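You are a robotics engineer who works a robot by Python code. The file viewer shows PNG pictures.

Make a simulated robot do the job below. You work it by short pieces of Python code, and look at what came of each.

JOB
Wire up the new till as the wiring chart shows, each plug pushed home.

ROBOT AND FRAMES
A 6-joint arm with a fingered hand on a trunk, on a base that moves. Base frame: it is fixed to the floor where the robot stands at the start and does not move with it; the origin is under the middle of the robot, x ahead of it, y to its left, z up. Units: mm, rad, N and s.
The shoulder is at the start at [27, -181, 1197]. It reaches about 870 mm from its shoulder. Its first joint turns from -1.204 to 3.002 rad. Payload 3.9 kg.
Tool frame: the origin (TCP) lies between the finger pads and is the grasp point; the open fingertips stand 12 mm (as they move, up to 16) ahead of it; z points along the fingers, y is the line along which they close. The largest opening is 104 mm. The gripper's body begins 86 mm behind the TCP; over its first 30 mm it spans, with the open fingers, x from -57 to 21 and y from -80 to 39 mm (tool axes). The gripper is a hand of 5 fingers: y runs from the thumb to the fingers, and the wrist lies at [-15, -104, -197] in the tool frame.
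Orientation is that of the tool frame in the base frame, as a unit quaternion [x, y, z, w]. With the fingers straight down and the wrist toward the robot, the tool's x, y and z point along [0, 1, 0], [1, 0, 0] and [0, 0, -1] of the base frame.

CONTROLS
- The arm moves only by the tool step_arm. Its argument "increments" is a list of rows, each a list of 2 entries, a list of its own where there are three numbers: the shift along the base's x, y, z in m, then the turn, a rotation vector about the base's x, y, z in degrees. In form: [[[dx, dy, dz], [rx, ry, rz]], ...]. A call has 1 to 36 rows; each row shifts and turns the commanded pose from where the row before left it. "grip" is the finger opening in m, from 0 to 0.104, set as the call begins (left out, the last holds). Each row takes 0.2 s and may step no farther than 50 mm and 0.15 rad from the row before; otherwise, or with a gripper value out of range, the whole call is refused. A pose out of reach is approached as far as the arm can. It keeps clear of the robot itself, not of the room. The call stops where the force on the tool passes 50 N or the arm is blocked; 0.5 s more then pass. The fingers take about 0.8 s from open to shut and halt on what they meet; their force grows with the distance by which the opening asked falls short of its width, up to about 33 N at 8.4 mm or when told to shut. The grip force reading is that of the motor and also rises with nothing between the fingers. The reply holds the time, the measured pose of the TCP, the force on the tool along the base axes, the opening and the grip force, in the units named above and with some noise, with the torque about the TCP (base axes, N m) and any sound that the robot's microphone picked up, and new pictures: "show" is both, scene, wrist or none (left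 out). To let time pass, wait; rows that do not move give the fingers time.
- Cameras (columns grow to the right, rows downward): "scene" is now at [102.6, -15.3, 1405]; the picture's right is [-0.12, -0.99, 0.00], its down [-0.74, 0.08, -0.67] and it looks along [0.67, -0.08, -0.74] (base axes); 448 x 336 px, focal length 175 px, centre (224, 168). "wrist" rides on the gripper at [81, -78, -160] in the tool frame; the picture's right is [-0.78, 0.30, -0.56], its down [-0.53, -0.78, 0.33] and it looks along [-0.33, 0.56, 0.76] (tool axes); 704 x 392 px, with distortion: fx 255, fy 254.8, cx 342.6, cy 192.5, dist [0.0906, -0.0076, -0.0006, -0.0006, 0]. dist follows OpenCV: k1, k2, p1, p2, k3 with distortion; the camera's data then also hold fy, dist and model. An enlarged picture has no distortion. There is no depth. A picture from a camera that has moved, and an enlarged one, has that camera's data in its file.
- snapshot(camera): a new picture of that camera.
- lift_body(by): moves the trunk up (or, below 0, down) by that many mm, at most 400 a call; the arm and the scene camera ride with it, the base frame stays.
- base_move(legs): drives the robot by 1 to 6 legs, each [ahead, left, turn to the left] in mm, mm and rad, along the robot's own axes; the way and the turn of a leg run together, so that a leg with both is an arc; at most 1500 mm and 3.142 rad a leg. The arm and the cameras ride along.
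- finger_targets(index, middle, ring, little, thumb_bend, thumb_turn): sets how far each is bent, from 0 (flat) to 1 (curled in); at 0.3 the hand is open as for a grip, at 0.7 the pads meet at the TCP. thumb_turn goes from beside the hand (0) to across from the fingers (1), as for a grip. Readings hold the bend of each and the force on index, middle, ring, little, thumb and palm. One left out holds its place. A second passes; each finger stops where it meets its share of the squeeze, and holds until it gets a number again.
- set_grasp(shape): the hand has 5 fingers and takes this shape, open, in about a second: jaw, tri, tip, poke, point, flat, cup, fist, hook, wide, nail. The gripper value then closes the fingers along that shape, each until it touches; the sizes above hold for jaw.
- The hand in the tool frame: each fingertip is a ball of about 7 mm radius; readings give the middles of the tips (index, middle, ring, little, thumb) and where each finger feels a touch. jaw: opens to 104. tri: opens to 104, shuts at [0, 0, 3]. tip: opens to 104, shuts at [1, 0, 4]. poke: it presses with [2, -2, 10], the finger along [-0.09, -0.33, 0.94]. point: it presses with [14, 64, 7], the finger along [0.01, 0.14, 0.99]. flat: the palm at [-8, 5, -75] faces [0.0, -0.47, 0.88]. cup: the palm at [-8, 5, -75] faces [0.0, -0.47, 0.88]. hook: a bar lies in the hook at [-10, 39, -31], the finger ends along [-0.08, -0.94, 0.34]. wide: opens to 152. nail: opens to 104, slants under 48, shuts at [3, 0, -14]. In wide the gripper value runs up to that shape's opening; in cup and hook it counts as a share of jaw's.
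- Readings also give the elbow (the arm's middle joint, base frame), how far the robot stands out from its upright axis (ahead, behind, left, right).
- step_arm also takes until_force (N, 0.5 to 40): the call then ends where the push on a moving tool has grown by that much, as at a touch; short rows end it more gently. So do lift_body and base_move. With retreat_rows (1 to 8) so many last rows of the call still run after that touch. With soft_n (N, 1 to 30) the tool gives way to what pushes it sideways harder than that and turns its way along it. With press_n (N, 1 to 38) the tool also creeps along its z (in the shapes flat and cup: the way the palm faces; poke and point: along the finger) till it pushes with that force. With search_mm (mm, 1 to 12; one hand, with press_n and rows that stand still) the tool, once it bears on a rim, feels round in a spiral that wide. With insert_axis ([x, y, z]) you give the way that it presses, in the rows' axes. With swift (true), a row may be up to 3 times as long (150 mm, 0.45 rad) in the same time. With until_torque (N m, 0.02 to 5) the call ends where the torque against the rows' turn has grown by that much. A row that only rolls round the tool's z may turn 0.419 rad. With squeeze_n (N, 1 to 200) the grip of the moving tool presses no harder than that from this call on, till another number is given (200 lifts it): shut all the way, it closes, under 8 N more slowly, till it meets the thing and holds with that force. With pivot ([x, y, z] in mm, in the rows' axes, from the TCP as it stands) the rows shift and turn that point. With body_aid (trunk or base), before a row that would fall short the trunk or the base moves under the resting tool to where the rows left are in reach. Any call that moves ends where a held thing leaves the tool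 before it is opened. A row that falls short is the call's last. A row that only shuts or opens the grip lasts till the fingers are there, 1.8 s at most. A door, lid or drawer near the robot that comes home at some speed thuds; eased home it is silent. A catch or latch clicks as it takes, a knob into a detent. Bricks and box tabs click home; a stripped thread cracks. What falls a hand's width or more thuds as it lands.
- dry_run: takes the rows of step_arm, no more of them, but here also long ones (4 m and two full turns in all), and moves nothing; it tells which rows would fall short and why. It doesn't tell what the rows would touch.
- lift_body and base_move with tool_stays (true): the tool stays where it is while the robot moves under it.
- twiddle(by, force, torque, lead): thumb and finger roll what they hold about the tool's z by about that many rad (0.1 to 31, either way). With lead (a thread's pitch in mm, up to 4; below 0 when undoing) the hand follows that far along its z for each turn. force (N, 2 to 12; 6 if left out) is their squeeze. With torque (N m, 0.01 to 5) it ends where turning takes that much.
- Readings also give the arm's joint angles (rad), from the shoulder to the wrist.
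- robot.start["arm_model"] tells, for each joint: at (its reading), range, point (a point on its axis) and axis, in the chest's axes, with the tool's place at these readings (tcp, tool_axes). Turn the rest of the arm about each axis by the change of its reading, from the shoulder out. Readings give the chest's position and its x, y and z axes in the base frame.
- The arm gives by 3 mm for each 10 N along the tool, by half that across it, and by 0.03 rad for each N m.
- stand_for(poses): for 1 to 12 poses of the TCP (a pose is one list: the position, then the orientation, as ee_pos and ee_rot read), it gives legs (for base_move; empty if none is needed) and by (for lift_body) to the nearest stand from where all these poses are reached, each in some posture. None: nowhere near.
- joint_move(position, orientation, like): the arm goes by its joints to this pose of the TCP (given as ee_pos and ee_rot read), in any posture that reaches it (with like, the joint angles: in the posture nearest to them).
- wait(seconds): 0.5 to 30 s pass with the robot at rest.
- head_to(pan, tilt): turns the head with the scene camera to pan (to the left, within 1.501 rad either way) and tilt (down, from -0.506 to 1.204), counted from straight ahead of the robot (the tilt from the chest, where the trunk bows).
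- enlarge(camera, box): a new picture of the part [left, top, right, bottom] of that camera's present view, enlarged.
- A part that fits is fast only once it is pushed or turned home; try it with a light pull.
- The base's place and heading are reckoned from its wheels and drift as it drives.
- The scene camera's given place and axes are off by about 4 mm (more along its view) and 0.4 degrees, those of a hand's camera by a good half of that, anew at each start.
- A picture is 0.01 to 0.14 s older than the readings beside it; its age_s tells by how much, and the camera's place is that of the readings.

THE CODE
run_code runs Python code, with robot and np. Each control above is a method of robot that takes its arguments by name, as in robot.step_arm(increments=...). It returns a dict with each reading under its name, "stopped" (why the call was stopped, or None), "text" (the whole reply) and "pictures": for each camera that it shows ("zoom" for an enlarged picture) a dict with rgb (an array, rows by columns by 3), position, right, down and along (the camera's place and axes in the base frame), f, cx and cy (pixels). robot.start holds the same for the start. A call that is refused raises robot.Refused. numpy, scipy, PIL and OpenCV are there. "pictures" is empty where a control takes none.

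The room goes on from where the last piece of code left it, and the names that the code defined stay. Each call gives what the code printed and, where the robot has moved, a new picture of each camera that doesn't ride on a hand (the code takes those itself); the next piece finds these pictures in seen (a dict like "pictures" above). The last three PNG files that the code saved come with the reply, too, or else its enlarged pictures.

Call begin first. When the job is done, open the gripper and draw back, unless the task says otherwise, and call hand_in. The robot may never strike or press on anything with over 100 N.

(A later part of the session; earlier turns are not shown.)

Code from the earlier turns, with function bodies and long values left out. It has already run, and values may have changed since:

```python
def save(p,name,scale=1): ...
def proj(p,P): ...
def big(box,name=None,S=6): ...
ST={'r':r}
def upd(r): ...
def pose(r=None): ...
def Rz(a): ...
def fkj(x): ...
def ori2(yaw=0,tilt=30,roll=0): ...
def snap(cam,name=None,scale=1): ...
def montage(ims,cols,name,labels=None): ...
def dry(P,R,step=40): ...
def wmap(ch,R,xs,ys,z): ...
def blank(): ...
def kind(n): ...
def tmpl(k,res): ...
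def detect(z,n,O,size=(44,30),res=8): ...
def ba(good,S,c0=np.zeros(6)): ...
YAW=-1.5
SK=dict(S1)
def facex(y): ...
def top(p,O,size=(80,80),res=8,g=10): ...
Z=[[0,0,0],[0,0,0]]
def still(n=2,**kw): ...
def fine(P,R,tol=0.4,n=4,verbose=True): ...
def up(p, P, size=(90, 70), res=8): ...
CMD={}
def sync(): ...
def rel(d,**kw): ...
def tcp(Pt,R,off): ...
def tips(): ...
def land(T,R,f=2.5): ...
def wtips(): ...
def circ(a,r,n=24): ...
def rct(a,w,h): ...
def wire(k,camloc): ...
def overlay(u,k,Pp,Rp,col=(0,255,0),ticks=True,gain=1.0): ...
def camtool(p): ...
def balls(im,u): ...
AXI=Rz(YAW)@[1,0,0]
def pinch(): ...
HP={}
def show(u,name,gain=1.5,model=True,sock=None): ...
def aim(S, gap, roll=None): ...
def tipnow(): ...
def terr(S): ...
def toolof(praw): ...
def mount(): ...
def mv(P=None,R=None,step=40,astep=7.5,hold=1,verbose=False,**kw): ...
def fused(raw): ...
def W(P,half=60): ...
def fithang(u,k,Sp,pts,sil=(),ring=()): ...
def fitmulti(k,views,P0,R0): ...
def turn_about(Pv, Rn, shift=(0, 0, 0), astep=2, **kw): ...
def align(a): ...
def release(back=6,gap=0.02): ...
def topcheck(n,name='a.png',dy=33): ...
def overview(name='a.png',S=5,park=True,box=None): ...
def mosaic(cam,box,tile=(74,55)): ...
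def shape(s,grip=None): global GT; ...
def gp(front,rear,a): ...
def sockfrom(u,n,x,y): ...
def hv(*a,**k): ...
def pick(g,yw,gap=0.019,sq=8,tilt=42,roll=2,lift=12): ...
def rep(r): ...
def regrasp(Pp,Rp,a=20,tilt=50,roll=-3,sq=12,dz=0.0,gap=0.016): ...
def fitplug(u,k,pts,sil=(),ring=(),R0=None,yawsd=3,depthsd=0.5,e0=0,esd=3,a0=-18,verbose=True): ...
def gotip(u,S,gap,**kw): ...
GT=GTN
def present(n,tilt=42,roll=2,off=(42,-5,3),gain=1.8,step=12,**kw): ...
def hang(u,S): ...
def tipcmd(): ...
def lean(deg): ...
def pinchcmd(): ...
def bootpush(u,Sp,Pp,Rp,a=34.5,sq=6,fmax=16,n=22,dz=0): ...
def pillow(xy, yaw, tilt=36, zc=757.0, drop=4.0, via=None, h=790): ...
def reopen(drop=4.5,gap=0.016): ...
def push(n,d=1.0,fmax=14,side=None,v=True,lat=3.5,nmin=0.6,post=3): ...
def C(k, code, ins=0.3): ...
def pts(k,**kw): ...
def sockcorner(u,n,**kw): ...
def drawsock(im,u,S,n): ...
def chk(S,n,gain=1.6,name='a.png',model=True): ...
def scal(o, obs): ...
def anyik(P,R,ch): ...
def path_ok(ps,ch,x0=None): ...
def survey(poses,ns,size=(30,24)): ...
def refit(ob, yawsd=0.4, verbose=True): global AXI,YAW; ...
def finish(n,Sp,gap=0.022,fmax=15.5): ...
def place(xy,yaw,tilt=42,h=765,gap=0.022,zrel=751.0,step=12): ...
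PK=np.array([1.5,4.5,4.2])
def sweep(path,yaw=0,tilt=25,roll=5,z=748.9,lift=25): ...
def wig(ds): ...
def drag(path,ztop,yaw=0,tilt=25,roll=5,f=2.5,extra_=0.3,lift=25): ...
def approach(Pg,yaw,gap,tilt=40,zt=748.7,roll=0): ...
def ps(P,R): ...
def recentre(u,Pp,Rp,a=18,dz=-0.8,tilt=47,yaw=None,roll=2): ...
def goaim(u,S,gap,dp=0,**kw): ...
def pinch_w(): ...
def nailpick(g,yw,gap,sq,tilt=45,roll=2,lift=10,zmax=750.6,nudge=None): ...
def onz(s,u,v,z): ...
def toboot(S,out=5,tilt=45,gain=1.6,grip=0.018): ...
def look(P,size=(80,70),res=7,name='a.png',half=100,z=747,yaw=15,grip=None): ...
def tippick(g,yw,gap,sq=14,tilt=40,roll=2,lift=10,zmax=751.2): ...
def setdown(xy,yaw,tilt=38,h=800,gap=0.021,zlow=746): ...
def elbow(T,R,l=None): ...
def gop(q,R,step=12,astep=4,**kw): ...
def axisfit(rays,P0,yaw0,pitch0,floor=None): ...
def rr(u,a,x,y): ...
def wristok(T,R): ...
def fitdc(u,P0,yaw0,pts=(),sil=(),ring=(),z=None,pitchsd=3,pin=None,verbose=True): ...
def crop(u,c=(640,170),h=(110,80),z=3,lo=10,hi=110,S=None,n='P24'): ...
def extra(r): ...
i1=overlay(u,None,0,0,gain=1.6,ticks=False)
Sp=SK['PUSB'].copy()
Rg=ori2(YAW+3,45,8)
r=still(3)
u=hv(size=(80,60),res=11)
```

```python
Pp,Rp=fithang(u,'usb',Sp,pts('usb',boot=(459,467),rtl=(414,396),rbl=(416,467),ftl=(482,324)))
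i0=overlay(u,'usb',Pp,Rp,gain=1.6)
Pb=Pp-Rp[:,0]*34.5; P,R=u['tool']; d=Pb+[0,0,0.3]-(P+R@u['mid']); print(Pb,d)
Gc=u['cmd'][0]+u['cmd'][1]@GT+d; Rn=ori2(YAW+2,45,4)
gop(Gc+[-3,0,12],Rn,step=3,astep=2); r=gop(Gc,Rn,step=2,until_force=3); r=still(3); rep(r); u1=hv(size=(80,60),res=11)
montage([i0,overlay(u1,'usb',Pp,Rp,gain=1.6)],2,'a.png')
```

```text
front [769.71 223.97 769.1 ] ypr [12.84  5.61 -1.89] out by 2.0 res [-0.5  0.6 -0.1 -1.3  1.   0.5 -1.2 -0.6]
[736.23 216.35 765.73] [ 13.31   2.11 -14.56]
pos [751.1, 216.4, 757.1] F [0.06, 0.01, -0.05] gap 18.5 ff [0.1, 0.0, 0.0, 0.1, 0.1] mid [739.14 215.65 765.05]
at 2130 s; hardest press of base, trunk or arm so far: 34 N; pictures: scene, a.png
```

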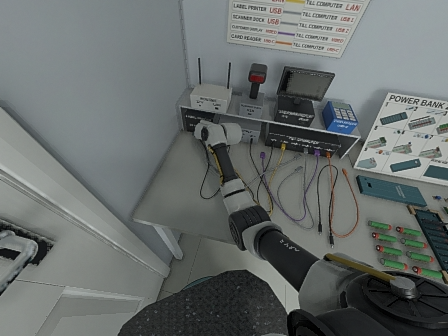

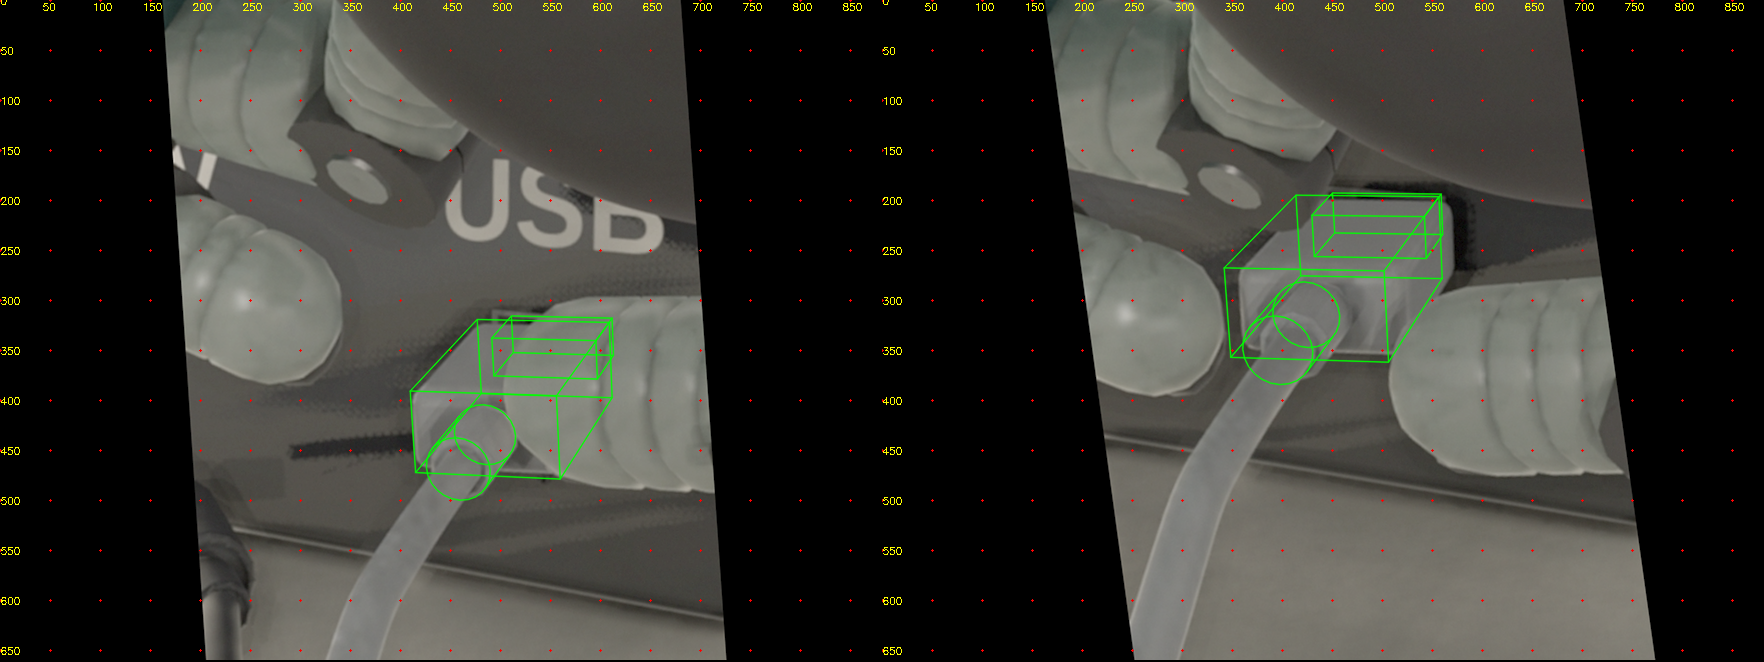

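```python
Pp,Rp=fithang(u1,'usb',Sp,pts('usb',boot=(405,349),rtl=(359,270),rbl=(360,350),rbr=(519,356),ftr=(567,205)))
sn=bootpush(u1,Sp,Pp,Rp,a=35,sq=6,fmax=16,n=20,dz=0.3); print(sn)
```

```text
front [770.6  223.55 768.96] ypr [13.45  5.44 -0.5 ] out by 1.3 res [ 1.2 -0.  -0.3 -0.9  0.7  0.2 -1.8  0.8 -1.8 -1.2]
to boot [-1.37  0.09  0.35]
pos [747.3, 218.4, 757.5] F [0.01, 0.18, 0.09] gap 2.0 ff [3.6, 0.1, 0.0, 0.1, 3.1] mid [734.65 216.07 765.06] touch: [[2.8, 1.2, -13.1], -, -, -, [0.8, -3.6, -15.0]] 
to axis [ 0.29 10.41  4.63]
pos [747.1, 228.8, 762.7] F [-2.7, -1.7, -0.7] gap 2.1 ff [4.2, 0.1, 0.0, 0.0, 5.0] mid [734.09 226.18 771.31] touch: [[3.1, 0.8, -14.9], -, -, -, [2.5, -5.0, -15.5]] 
1: x747 F(-3.4 -0.6 -0.1) N4/5 | 2: x748 F(-5.2 -0.8 -0.5) N5/5 | 3: x748 F(-5.8 -0.3 -0.8) N5/6 | 4: x749 F(-8.1 -0.5 -0.2) N6/7 | 5: x750 F(-9.5 -0.6 -0.2) N6/8 | 6: x751 F(-8.8 -1.0 -0.7) N6/9 | 7: x751 F(-9.2 -1.1 -0.5) N6/10 | 8: x752 F(-9.3 -1.1 -0.6) N6/10 | 9: x752 F(-10.1 -1.0 -0.5) N6/10 | 10: x752 F(-11.0 -1.3 -1.3) N7/10 | 11: x754 F(-13.8 -1.2 -0.2) N9/12 | 12: x754 F(-16.2 -1.1 -0.5) N11/13
pos [754.3, 229.0, 760.2] F [-16.76, -1.49, -0.67] gap 3.7 ff [10.9, 0.0, 0.0, 0.1, 13.1] mid [740.07 226.48 767.48] touch: [[2.0, 3.2, -12.3], -, -, -, [1.8, -7.8, -12.6]] 
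False
at 2149 s; hardest press of base, trunk or arm so far: 34 N; pictures: scene, a.png
```

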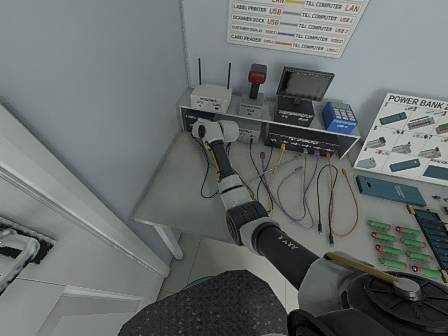

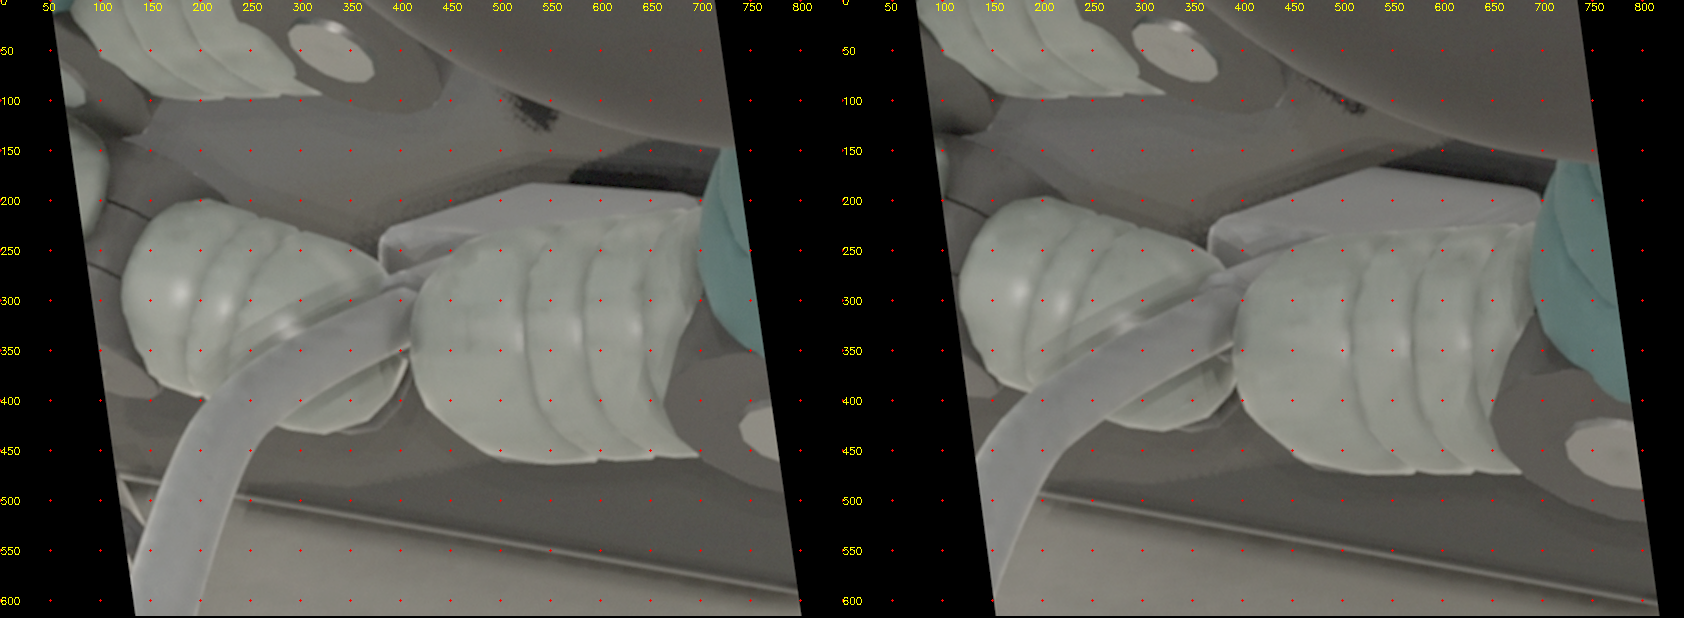

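```python
for i in range(14):
    r=upd(robot.step_arm(increments=[[list(map(float,-AXI/1000)),[0,0,0]],Z,Z,Z])); CMD['P']=CMD['P']-AXI
    F=np.array(r['mean force']); print(i,r['ee_pos'][0],F,r['finger forces'][0],r['finger forces'][4],r['finger_gap'],pinch_w().round(1),extra(r))
    if F[0]>2.5 or r['stopped']: break
u=hv('a.png',gain=1.8)
```

```text
0 754.3 [-14.24  -1.31  -0.49] 9.5 12.0 3.7 [740.1 226.5 767.5] []
1 754.2 [-12.13  -1.85  -0.57] 8.3 10.6 3.4 [740.  226.5 767.4] []
2 754.1 [-9.71 -0.72 -0.74] 7.1 9.2 3.3 [739.9 226.3 767.5] []
3 752.9 [-7.71 -0.16 -0.99] 6.3 7.4 2.9 [739.2 225.6 769.3] []
4 752.6 [-6.41 -0.11 -0.9 ] 5.3 7.0 2.4 [738.9 225.5 769.7] []
5 753.7 [-4.6   0.73 -1.27] 5.1 5.6 2.5 [740.4 226.  769.2] []
6 753.4 [-2.67  0.27 -0.55] 4.4 4.6 2.0 [740.5 227.  769.9] []
7 751.4 [-1.65  0.72 -0.69] 3.8 3.4 1.5 [739.5 225.7 767.9] []
8 750.9 [ 0.47  0.64 -0.76] 3.5 2.6 1.5 [739.  225.1 767.8] []
9 750.1 [ 1.78  0.22 -0.57] 3.3 3.2 0.9 [738.2 226.5 768.7] []
10 750.6 [ 2.7   0.19 -0.27] 4.2 4.3 0.7 [738.4 226.8 768.7] []
at 2161 s; hardest press of base, trunk or arm so far: 34 N; pictures: scene, a.png
```

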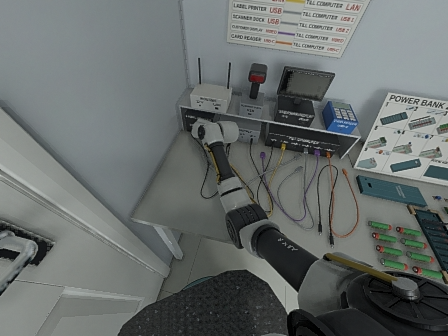

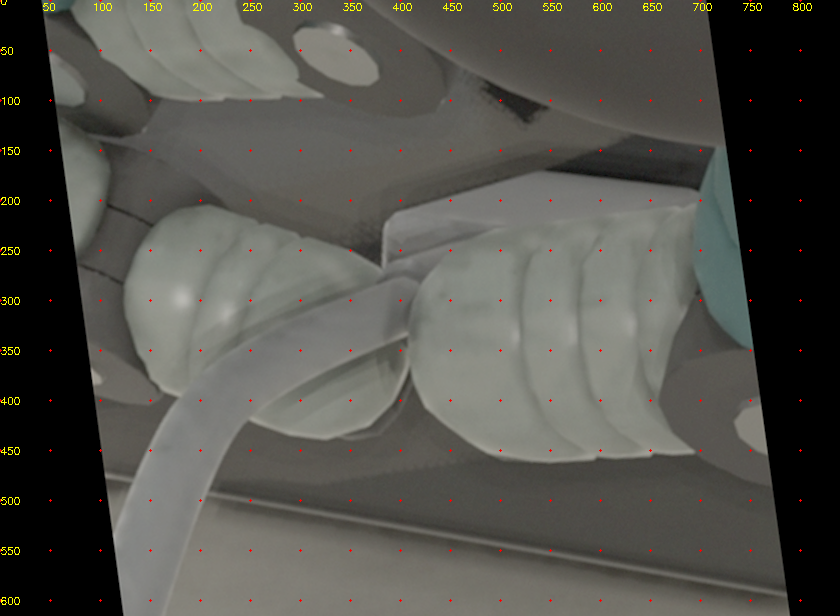

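```python
rel(AXI*2,step=1); r=still(5,grip=0.02); rel([-4,0,6],step=4); rel([-10,0,25],step=12)
upd(robot.lift_body(by=20)); sync()
u=topcheck('PUSB',None); i1=overlay(u,None,0,0,gain=1.6,ticks=False); i2=overlay(u,'usb',SK['PUSB'],Rz(YAW),gain=1.6)
montage([i1,drawsock(i2,u,SK['PUSB'],'PUSB')],2,'a.png')
```

```text
at 2168 s; hardest press of base, trunk or arm so far: 34 N; pictures: scene, a.png
```

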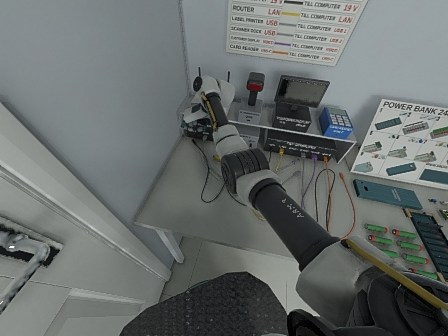

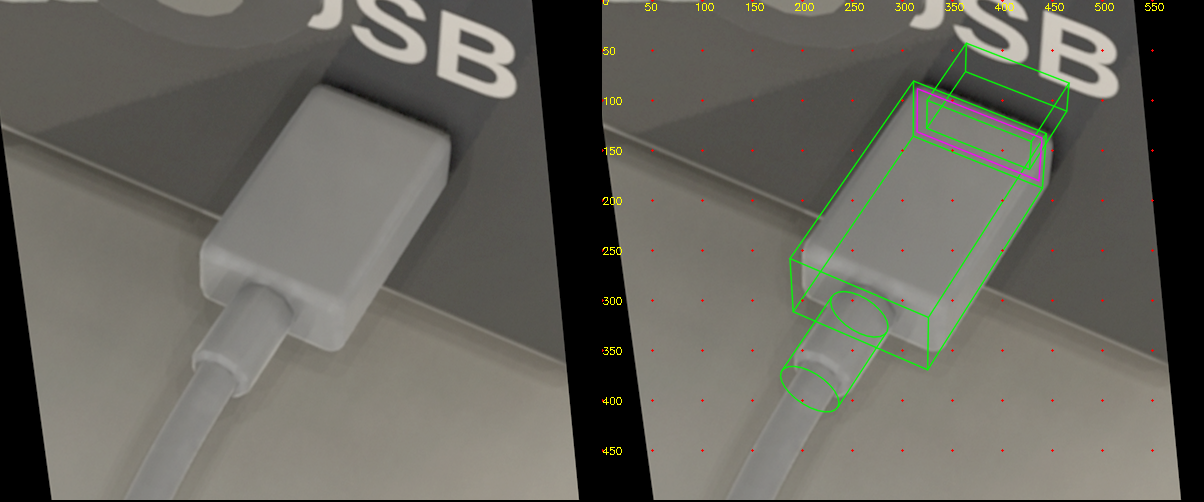

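```python
Sp=SK['PUSB'].copy(); mv(CMD['P']+[-25,0,10]); shape('tip',0.028); sync()
upd(robot.lift_body(by=-20)); sync()
Rg=ori2(YAW,46,2)
gop(Sp-AXI*50+[0,0,40],Rg,step=20,astep=5)
gop(Sp-AXI*24+[0,0,16],Rg,step=6); r=gop(Sp-AXI*20+[0,0,0.3],Rg,step=2,until_force=2.5); r=still(3); rep(r); u=hv(size=(80,60),res=11); save(dict(rgb=overlay(u,'usb',Sp,Rz(YAW),gain=1.6)),'a.png')
```

```text
pos [748.9, 225.6, 774.1] F [-0.18, -0.06, 0.14] gap 27.0 ff [0.0, 0.0, 0.1, 0.1, 0.1] mid [750.87 224.89 771.6 ]
at 2181 s; hardest press of base, trunk or arm so far: 34 N; pictures: scene, a.png
```

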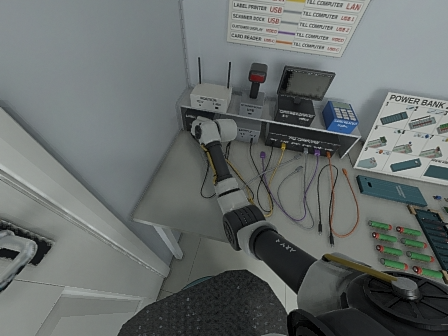

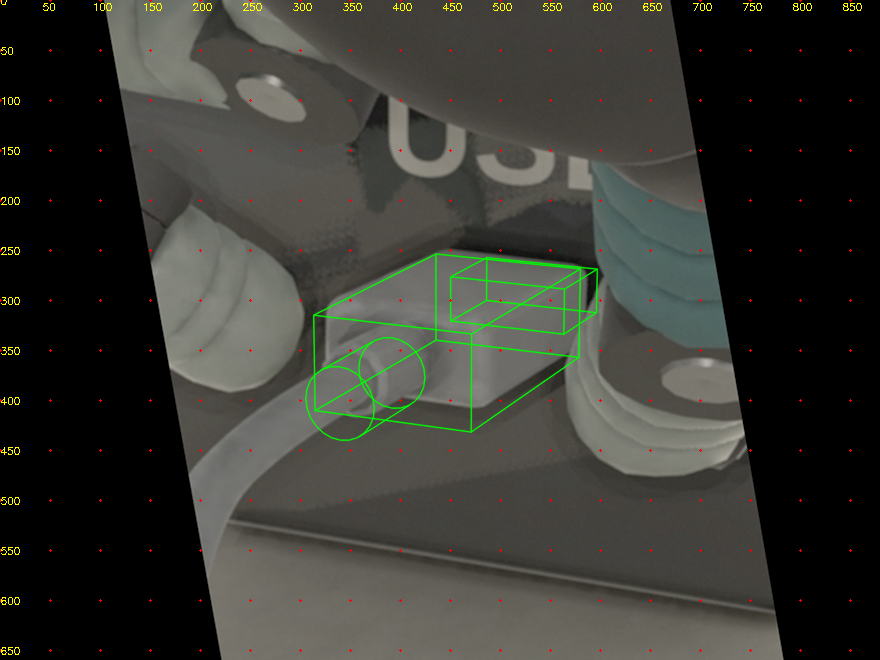

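```python
r=still(7,grip=0.0,squeeze_n=18); rep(r); u0=hv(size=(80,60),res=11)
for i in range(10):
    r=upd(robot.step_arm(increments=[[list(map(float,-AXI/1000)),[0,0,0]],Z,Z,Z])); CMD['P']=CMD['P']-AXI
    F=np.array(r['mean force']); print(i,r['ee_pos'][0],F,r['finger forces'][0],r['finger forces'][4],r['finger_gap'],pinch_w().round(1),extra(r))
    if F[0]>8 or r['stopped'] or (i>3 and F[0]<2) or i>=6: break
u1=hv(size=(80,60),res=11); montage([overlay(x,'usb',Sp,Rz(YAW),gain=1.6) for x in (u0,u1)],2,'a.png')
```

```text
pos [749.2, 225.9, 774.1] F [0.42, 1.44, 0.05] gap 9.6 ff [17.7, 0.0, 0.1, 0.0, 15.8] mid [750.88 224.71 771.29] touch: [[2.1, 7.3, 4.1], -, -, -, [1.5, -9.1, 1.8]] 
0 748.7 [2.49 2.41 0.36] 17.8 15.5 9.6 [749.7 225.1 770. ] []
1 748.5 [4.49 2.43 0.63] 17.3 15.4 9.6 [749.6 224.5 769.8] []
2 748.6 [ 6.16  2.08 -0.04] 17.6 15.3 9.6 [750.  224.9 770. ] []
3 748.2 [ 7.46  2.82 -0.14] 17.7 15.4 9.8 [749.6 225.1 769.8] []
4 747.0 [ 8.79  3.07 -0.04] 17.9 15.1 9.8 [748.4 223.7 770.2] []
at 2189 s; hardest press of base, trunk or arm so far: 34 N; pictures: scene, a.png
```

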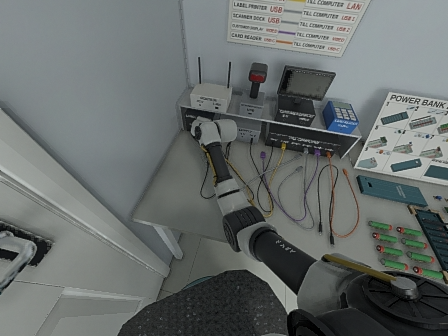

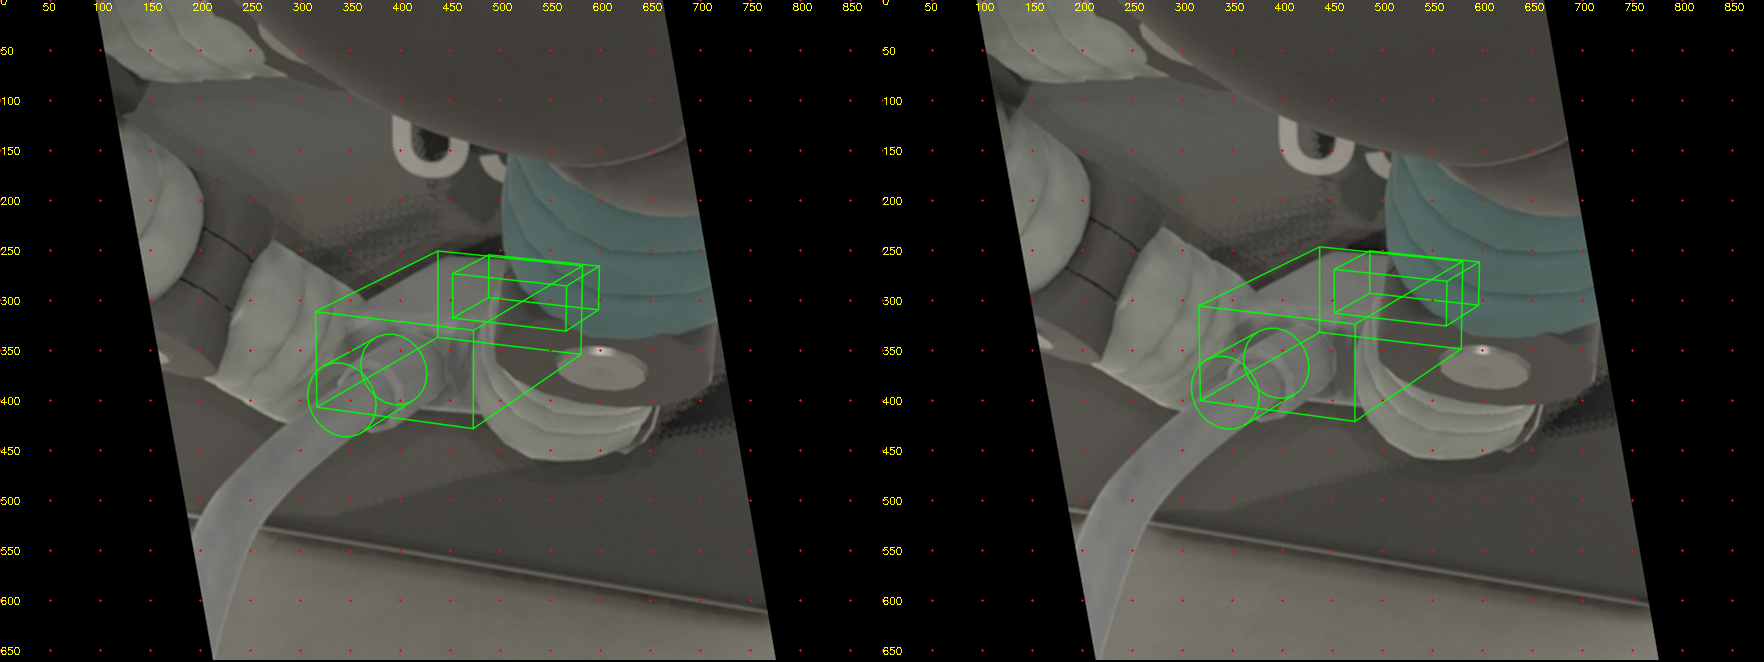

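```python
rel(AXI*4+[0,0.8,0],step=1); push(8,d=1.0,fmax=12,lat=4.5); rel(-AXI*5.5,step=1); r=still(3); rep(r); r=still(5,grip=0.028); rel([-6,0,8],step=4); rel([-20,0,35],step=12)
upd(robot.lift_body(by=30)); sync()
u=topcheck('PUSB',None); save(dict(rgb=overlay(u,None,0,0,gain=1.6,ticks=False)),'b.png')
mv(CMD['P']+[-25,0,10])
o=overview('a.png',S=5,park=True)
```

```text
1: x748 F(-1.4 2.0 0.0) N18/16 | 2: x749 F(-2.8 2.4 0.3) N19/16 | 3: x749 F(-4.6 2.1 -0.1) N18/16 | 4: x749 F(-5.1 2.2 -0.0) N18/17 | 5: x749 F(-7.8 1.7 -0.1) N19/17 | 6: x751 F(-8.9 0.7 -0.1) N18/18 | 7: x751 F(-9.3 0.9 -0.2) N19/18 | 8: x751 F(-10.5 1.9 0.1) N19/17
pos [749.2, 226.8, 771.3] F [-3.93, 2.21, 0.27] gap 8.1 ff [18.5, 0.0, 0.0, 0.0, 16.5] mid [751.07 225.14 768.9 ] touch: [[1.2, 7.4, 4.3], -, -, -, [-0.3, -9.7, 3.4]] 
would fall short: row 12, 13, 14 (row 12: the arm can't take that pose from this posture; short by 24.0 mm and 0.017 rad; the last pose is in reach with the trunk moved by 50.0 mm; with body_aid the robot looks for a place from which the rows are in reach)
at 2210 s; hardest press of base, trunk or arm so far: 34 N; pictures: scene, b.png, a.png
```

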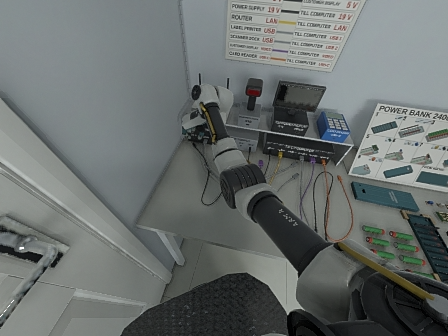

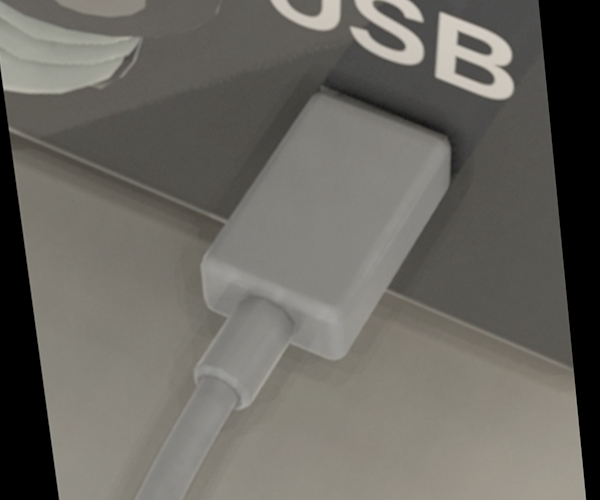

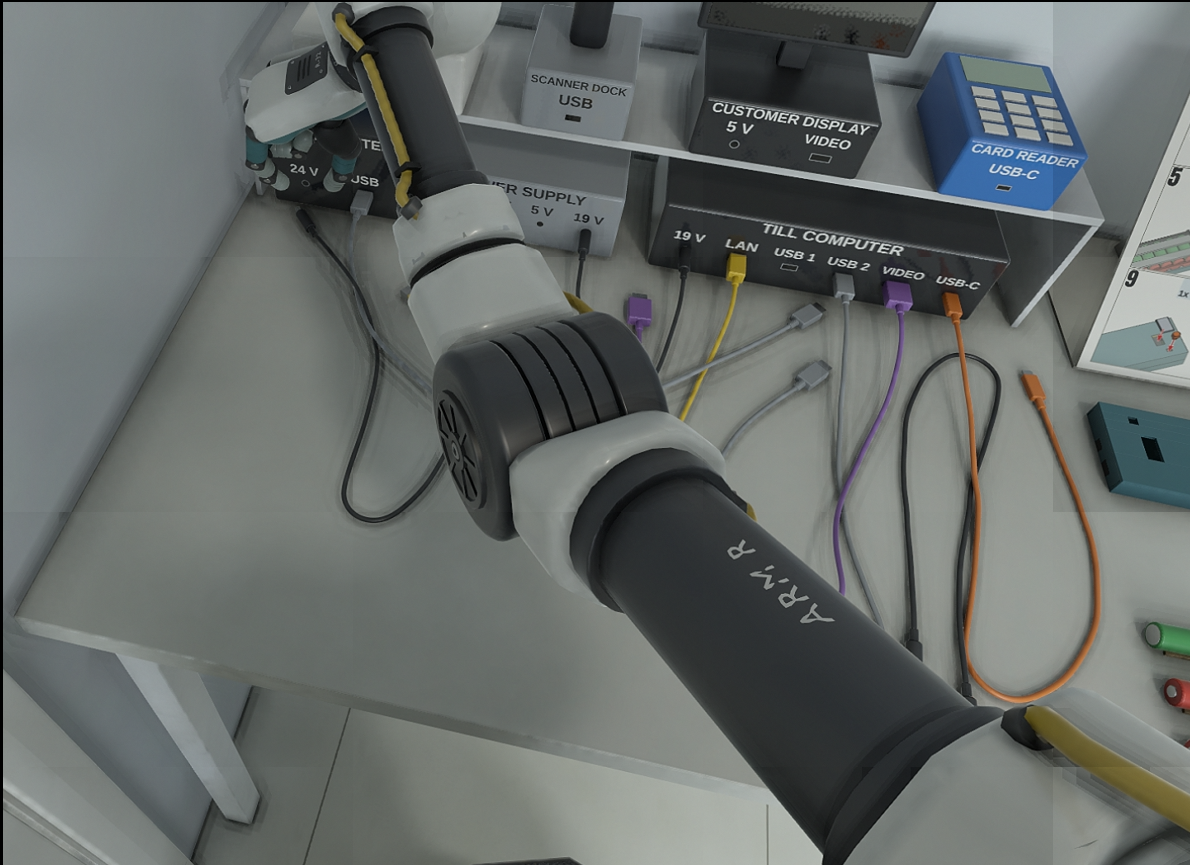

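```python
mv([660,260,850],ori2(10,25)); upd(robot.set_grasp(shape='poke')); sync()
p=look([720,250],size=(130,110),res=6,name='b.png'); print(ST['r']['fingertips'],ST['r']['chest position'],PK)
R=ori2(0,25,0)
for q in ([731,233,749],[720,295,749]):
    T=tcp(q,R,PK); print(dry(T,R),elbow(T,R),wristok(T,R))
```

```text
[[2.4, 1.0, 3.3], [-8.4, -3.6, -47.2], [-24.8, -6.7, -55.8], [-37.2, -8.4, -61.8], [5.8, -2.5, -41.8]] [18.4, 16.9, 1135.0] [1.5 4.5 4.2]
every row is in reach (0.99, 923) (np.True_, array([661., 124., 938.]), 106)
every row is in reach (0.78, 953) (np.True_, array([650., 186., 938.]), 119)
at 2214 s; hardest press of base, trunk or arm so far: 34 N; pictures: scene, b.png
```

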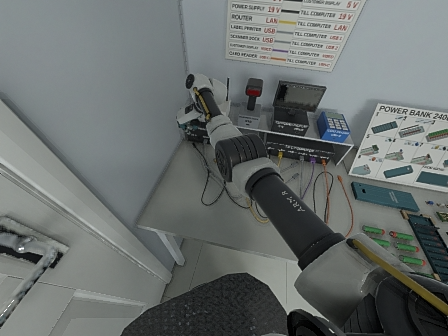

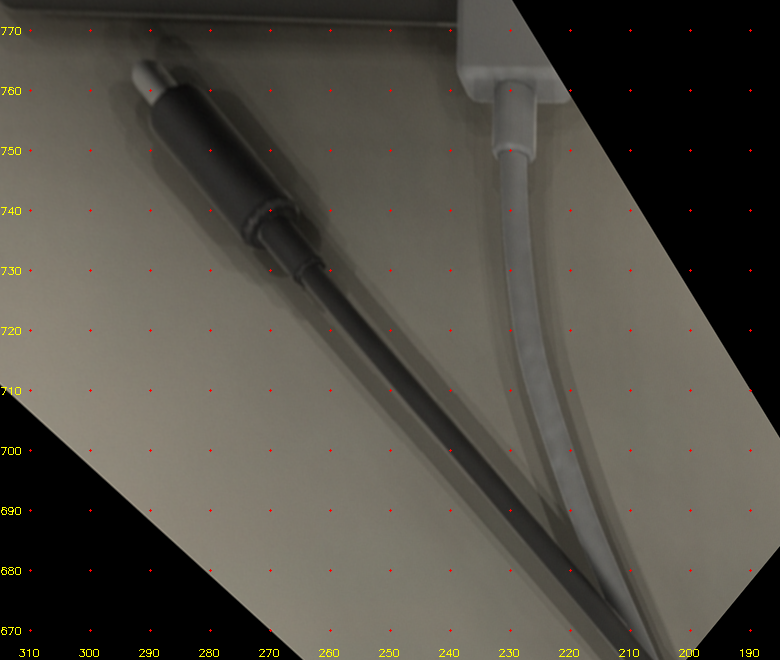

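```python
T=np.array([715,-150,880.]); R=ori2(0,25); print(dry(T,R),elbow(T,R),wristok(T,R))
mv(T,R); s=snap('scene'); c=proj(s,[[790,340,800],[790,-60,800],[380,340,742],[380,-60,742]]); print(c)
box=[int(c[:,0].min()),int(c[:,1].min()),int(c[:,0].max()),int(c[:,1].max())]; OV=big(box,'a.png',7)
save(dict(rgb=top(OV,[580,130,744],(440,420),2.4,g=40)),'b.png')
```

```text
every row is in reach (1.64, 1030) (np.True_, array([ 645., -254., 1065.]), 172)
[[183.3  131.51]
 [265.68 143.29]
 [149.12 213.67]
 [260.27 234.15]]
at 2217 s; hardest press of base, trunk or arm so far: 34 N; pictures: scene, a.png, b.png
```

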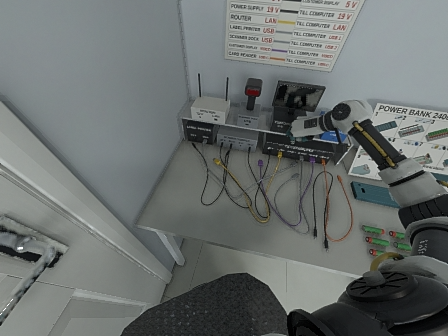

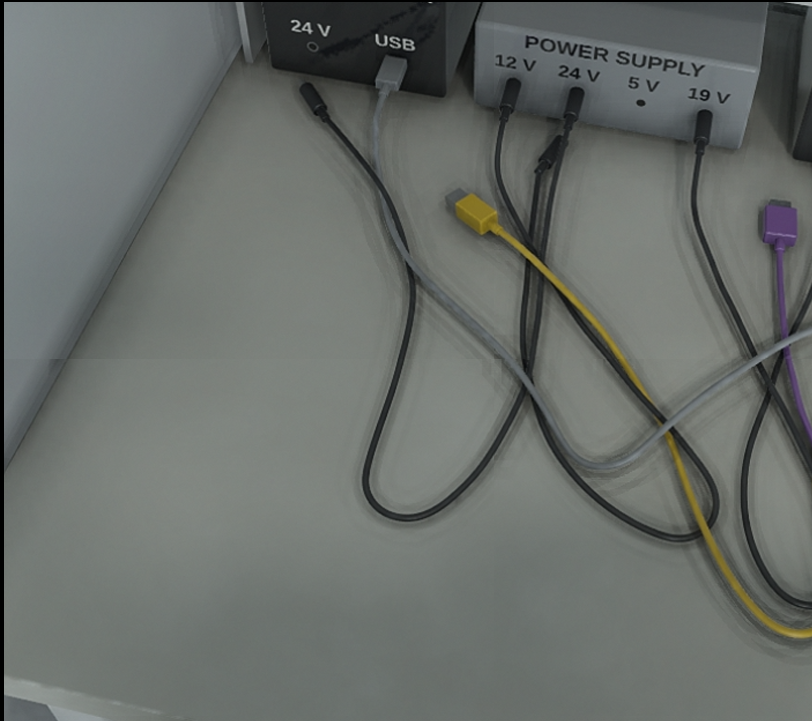

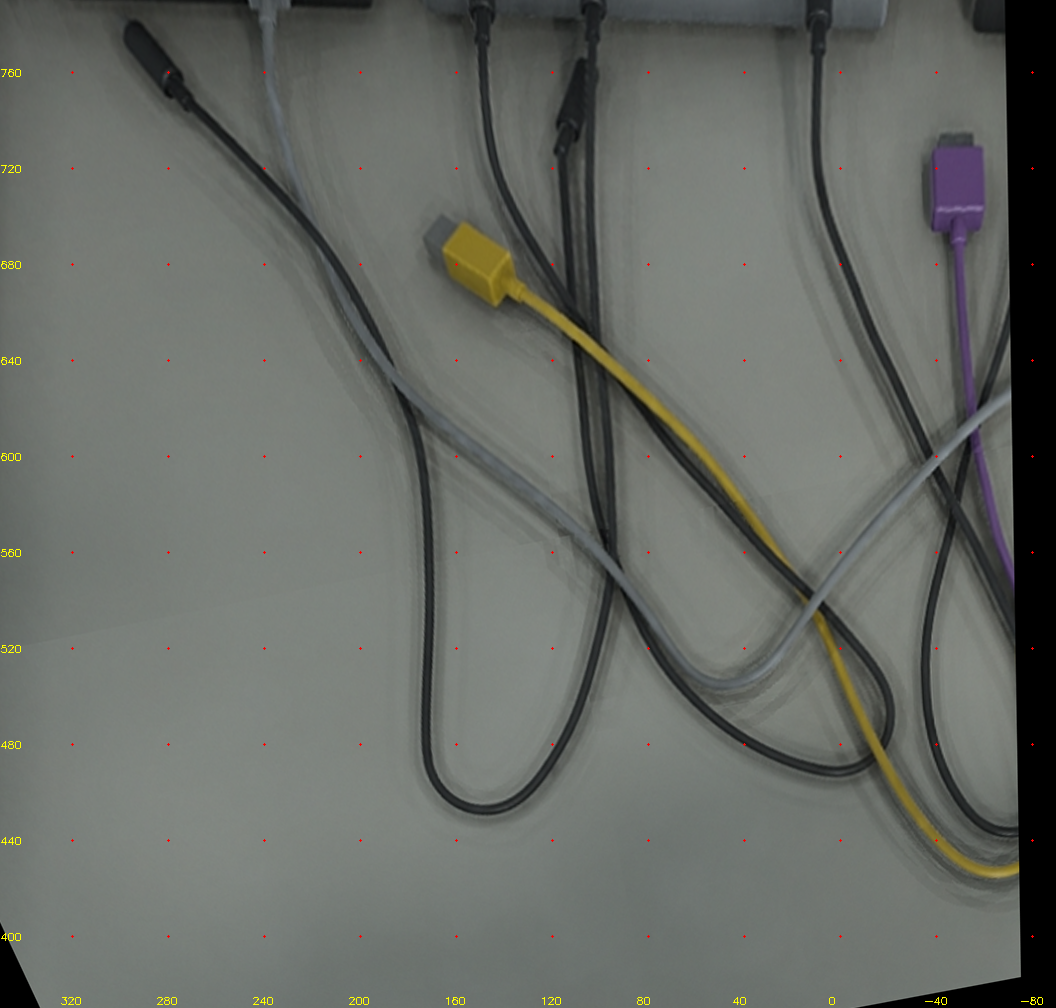

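```python
R=ori2(0,25,0)
for q in ([615,155,749],[600,300,749]):
    T=tcp(q,R,PK); print(dry(T,R),elbow(T,R),wristok(T,R))
mv([660,150,850],ori2(0,25))
p=look([620,170],size=(130,110),res=6,name='b.png')
```

```text
every row is in reach (1.74, 831) (np.True_, array([545.,  46., 938.]), 220)
would fall short: row 12 (row 12: the arm would meet the robot's body; short by 26.0 mm and 0.0 rad; another posture of the arm reaches the last pose; with body_aid the robot looks for a place from which the rows are in reach) (1.39, 876) (np.True_, array([530., 192., 938.]), 239)
at 2222 s; hardest press of base, trunk or arm so far: 34 N; pictures: scene, b.png
```

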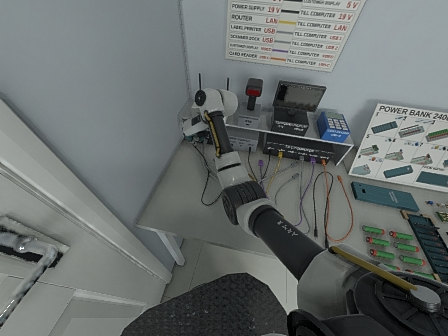

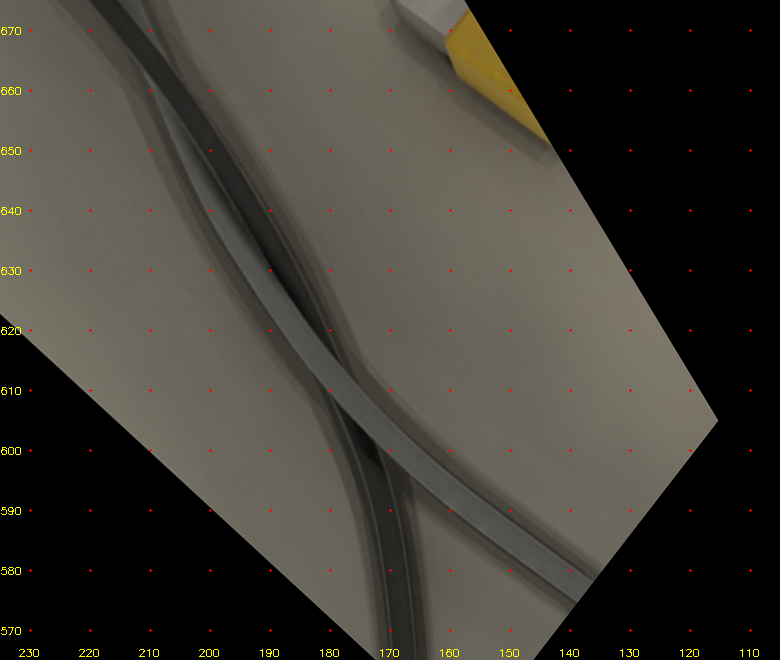

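```python
for tl in (10,15,20):
  R=ori2(10,tl,0)
  for q in ([628,168,749],[620,295,749]):
    T=tcp(q,R,PK); print(tl,dry(T,R)[:70],elbow(T,R),wristok(T,R))
sweep([(628,168),(626,210),(623,250),(620,295)],yaw=10,tilt=12,roll=0)
p=look([680,260],size=(150,170),res=4,name='b.png',half=140)
```

```text
10 every row is in reach (1.43, 874) (np.True_, array([628.,  58., 950.]), 138)
10 every row is in reach (1.07, 921) (np.True_, array([620., 185., 950.]), 149)
15 every row is in reach (1.51, 863) (np.True_, array([611.,  55., 948.]), 155)
15 every row is in reach (1.17, 906) (np.True_, array([603., 182., 948.]), 166)
20 every row is in reach (1.58, 853) (np.True_, array([594.,  52., 944.]), 171)
20 every row is in reach (1.25, 893) (np.True_, array([586., 179., 944.]), 183)
landed [628.11 167.93 747.69] [-0.1, -0.1, 1.4]
[626.33 210.93 747.38] [-1.1, 0.3, 0.4] None
[623.93 250.53 748.48] [-0.4, 0.1, 0.0] None
[619.83 296.03 747.68] [-0.5, -0.5, 0.3] None
at 2236 s; hardest press of base, trunk or arm so far: 34 N; pictures: scene, b.png
```

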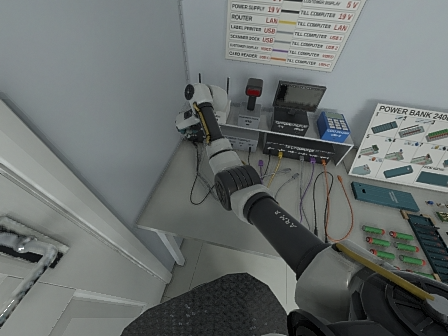

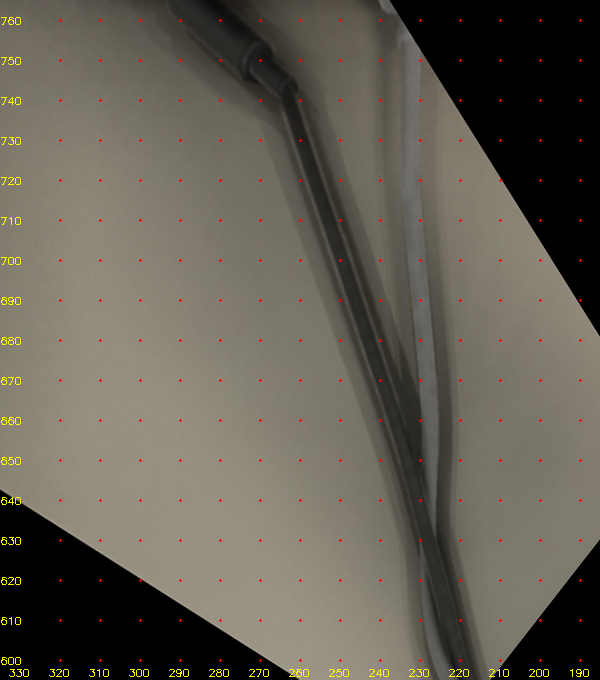

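```python
sweep([(722,243),(712,275),(690,305),(660,310)],yaw=8,tilt=18,roll=0)
p=look([690,265],size=(150,170),res=4,name='b.png',half=140)
```

```text
landed [723.22 241.65 746.66] [0.4, -0.1, 1.4]
[711.75 274.54 748.14] [-0.4, 1.0, 0.4] None
[690.95 304.84 748.94] [-0.4, -0.3, -0.3] None
[659.05 308.44 749.74] [0.4, -0.5, -0.7] None
at 2251 s; hardest press of base, trunk or arm so far: 34 N; pictures: scene, b.png
```

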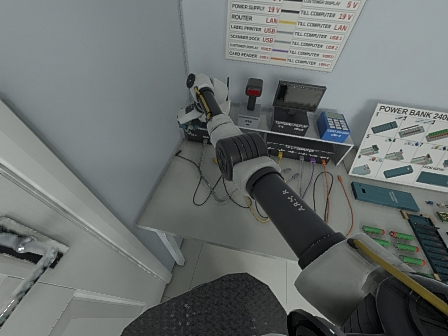

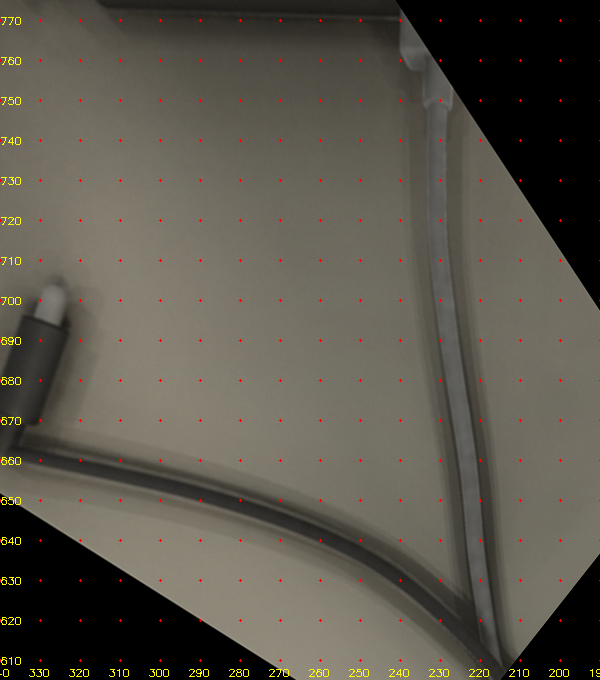

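```python
R=ori2(8,8,0)
for q in ([670,298,749],[610,275,749]):
    T=tcp(q,R,PK); print(dry(T,R)[:70],elbow(T,R),wristok(T,R))
sweep([(670,298),(650,292),(630,283),(612,272)],yaw=8,tilt=8,roll=0)
p=look([650,275],size=(150,170),res=4,name='b.png',half=140)
```

```text
every row is in reach (0.57, 996) (np.True_, array([674., 189., 951.]), 97)
every row is in reach (1.19, 905) (np.True_, array([614., 166., 951.]), 156)
landed [671.79 297.83 747.13] [0.1, 0.7, -1.2]
[649.48 291.43 749.33] [0.7, 0.0, 0.3] None
[631.08 283.23 750.03] [1.4, 1.1, 2.8] None
[611.68 271.43 748.73] [1.0, 0.5, 2.2] None
at 2263 s; hardest press of base, trunk or arm so far: 34 N; pictures: scene, b.png
```

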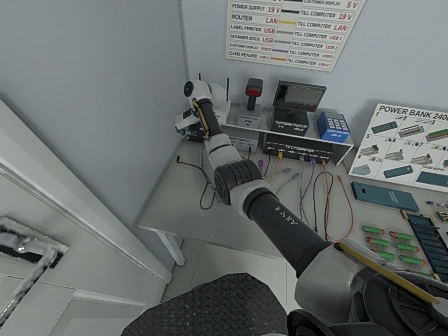

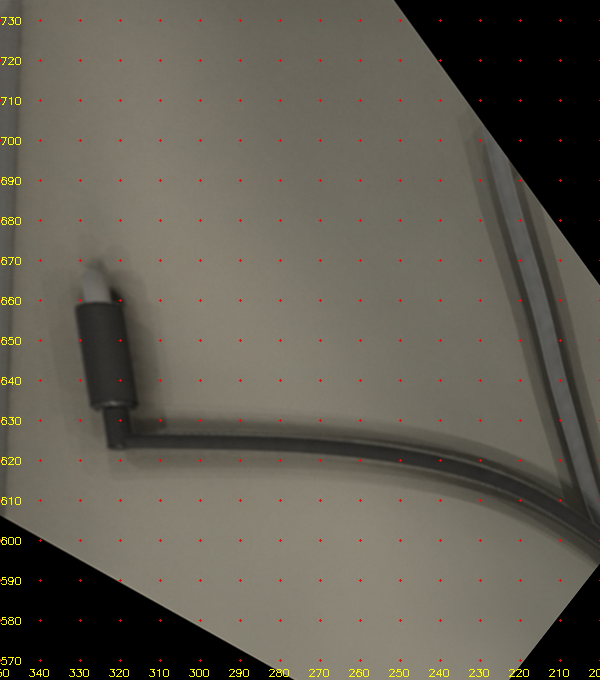

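```python
for yw,tl in ((0,10),(10,10),(0,0),(15,5)):
  R=ori2(yw,tl,28)
  for q in ([642,337,749],[645,275,749]):
    T=tcp(q,R,PK); print(yw,tl,dry(T,R)[:70],elbow(T,R),wristok(T,R))
```

```text
0 10 every row is in reach (1.07, 896) (np.True_, array([623., 147., 876.]), 145)
0 10 every row is in reach (1.26, 872) (np.True_, array([626.,  85., 876.]), 140)
10 10 every row is in reach (0.81, 934) (np.True_, array([657., 146., 876.]), 111)
10 10 every row is in reach (1.05, 901) (np.True_, array([660.,  84., 876.]), 107)
0 0 every row is in reach (0.79, 936) (np.True_, array([658., 147., 876.]), 109)
0 0 every row is in reach (1.03, 903) (np.True_, array([662.,  85., 876.]), 105)
15 5 would fall short: row 4 (row 4: the arm is stretched; short by 21.0 mm (-1, 0) (np.True_, array([690., 153., 876.]), 78)
15 5 every row is in reach (0.67, 956) (np.True_, array([693.,  91., 876.]), 73)
at 2263 s; hardest press of base, trunk or arm so far: 34 N; pictures: scene
```

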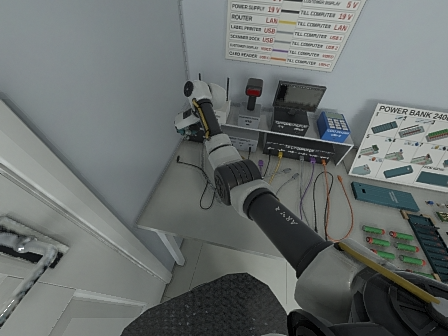

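```python
R=ori2(0,8,28); PK2=np.array([2.4,1.0,3.3])
mv(tcp([642,300,810],R,PK2),R,step=20,astep=5)
r=mv(tcp([642,320,772],R,PK2),R,step=10); rep(r)
r=mv(tcp([642,337,764],R,PK2),R,step=4,until_force=3); rep(r); print(r['stopped'])
if not r['stopped']:
    r=mv(tcp([642,337,745],R,PK2),R,step=2,until_force=2.5); rep(r); P,Rm=pose(); print(P+Rm@tips()[0]); 
u=hv('a.png',at=np.array([645,323,747.]),size=(90,70),res=8)
```

```text
pos [644.5, 316.9, 773.8] F [0.7, 0.0, 0.6] gap 0.1 ff [0.0, 0.1, 0.1, 0.0, 0.1] mid [638.14 307.2  789.95]  
pos [644.2, 333.8, 766.9] F [-0.5, -0.2, 0.7] gap 0.1 ff [0.0, 0.0, 0.1, 0.0, 0.0] mid [637.84 324.1  783.05]  
None
pos [643.8, 334.3, 748.6] F [-0.3, 0.7, 0.4] gap 0.1 ff [1.9, 0.0, 0.0, 0.0, 0.0] mid [637.3  324.71 764.76] touch: [[4.4, 0.5, 8.4], -, -, -, -] 
[642.52 336.24 746.22]
at 2271 s; hardest press of base, trunk or arm so far: 34 N; pictures: scene, a.png
```

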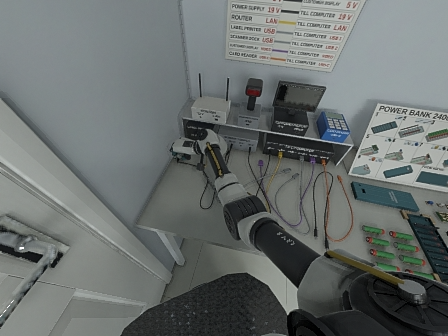

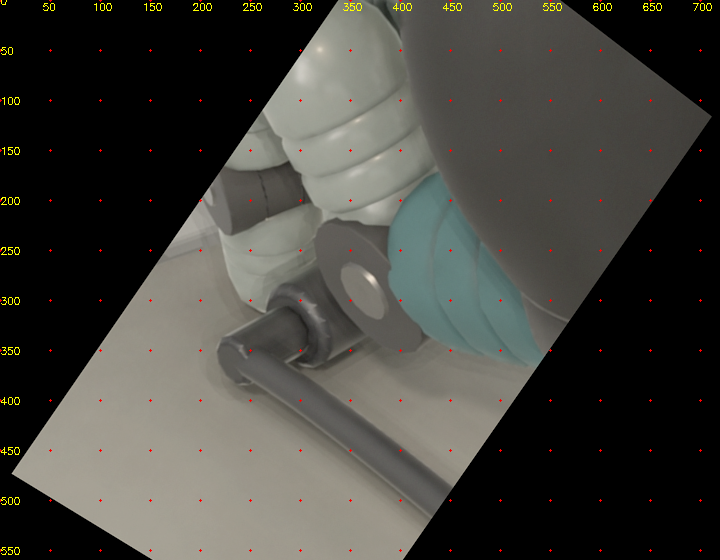

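```python
rel([-5,0,0.8],step=2); r=rel([1,-15,0],step=3); rep(r); u0=hv(at=np.array([645,310,747.]),size=(90,70),res=7)
r=rel([3,-15,0],step=3); rep(r); u1=hv(at=np.array([645,295,747.]),size=(90,70),res=7)
montage([show(x,None,model=False,gain=1.5) for x in (u0,u1)],2,'a.png')
```

```text
pos [640.5, 321.4, 749.8] F [0.1, 1.1, 2.7] gap 0.1 ff [2.7, 0.1, 0.1, 0.0, 0.0] mid [633.4  309.35 765.88] touch: [[6.4, -3.2, 8.5], -, -, -, -] 
pos [643.9, 305.0, 749.8] F [0.1, 1.0, 1.8] gap 0.1 ff [2.5, 0.0, 0.0, 0.1, 0.0] mid [636.79 293.63 765.37] touch: [[6.7, -2.3, 8.4], -, -, -, -]
at 2278 s; hardest press of base, trunk or arm so far: 34 N; pictures: scene, a.png
```

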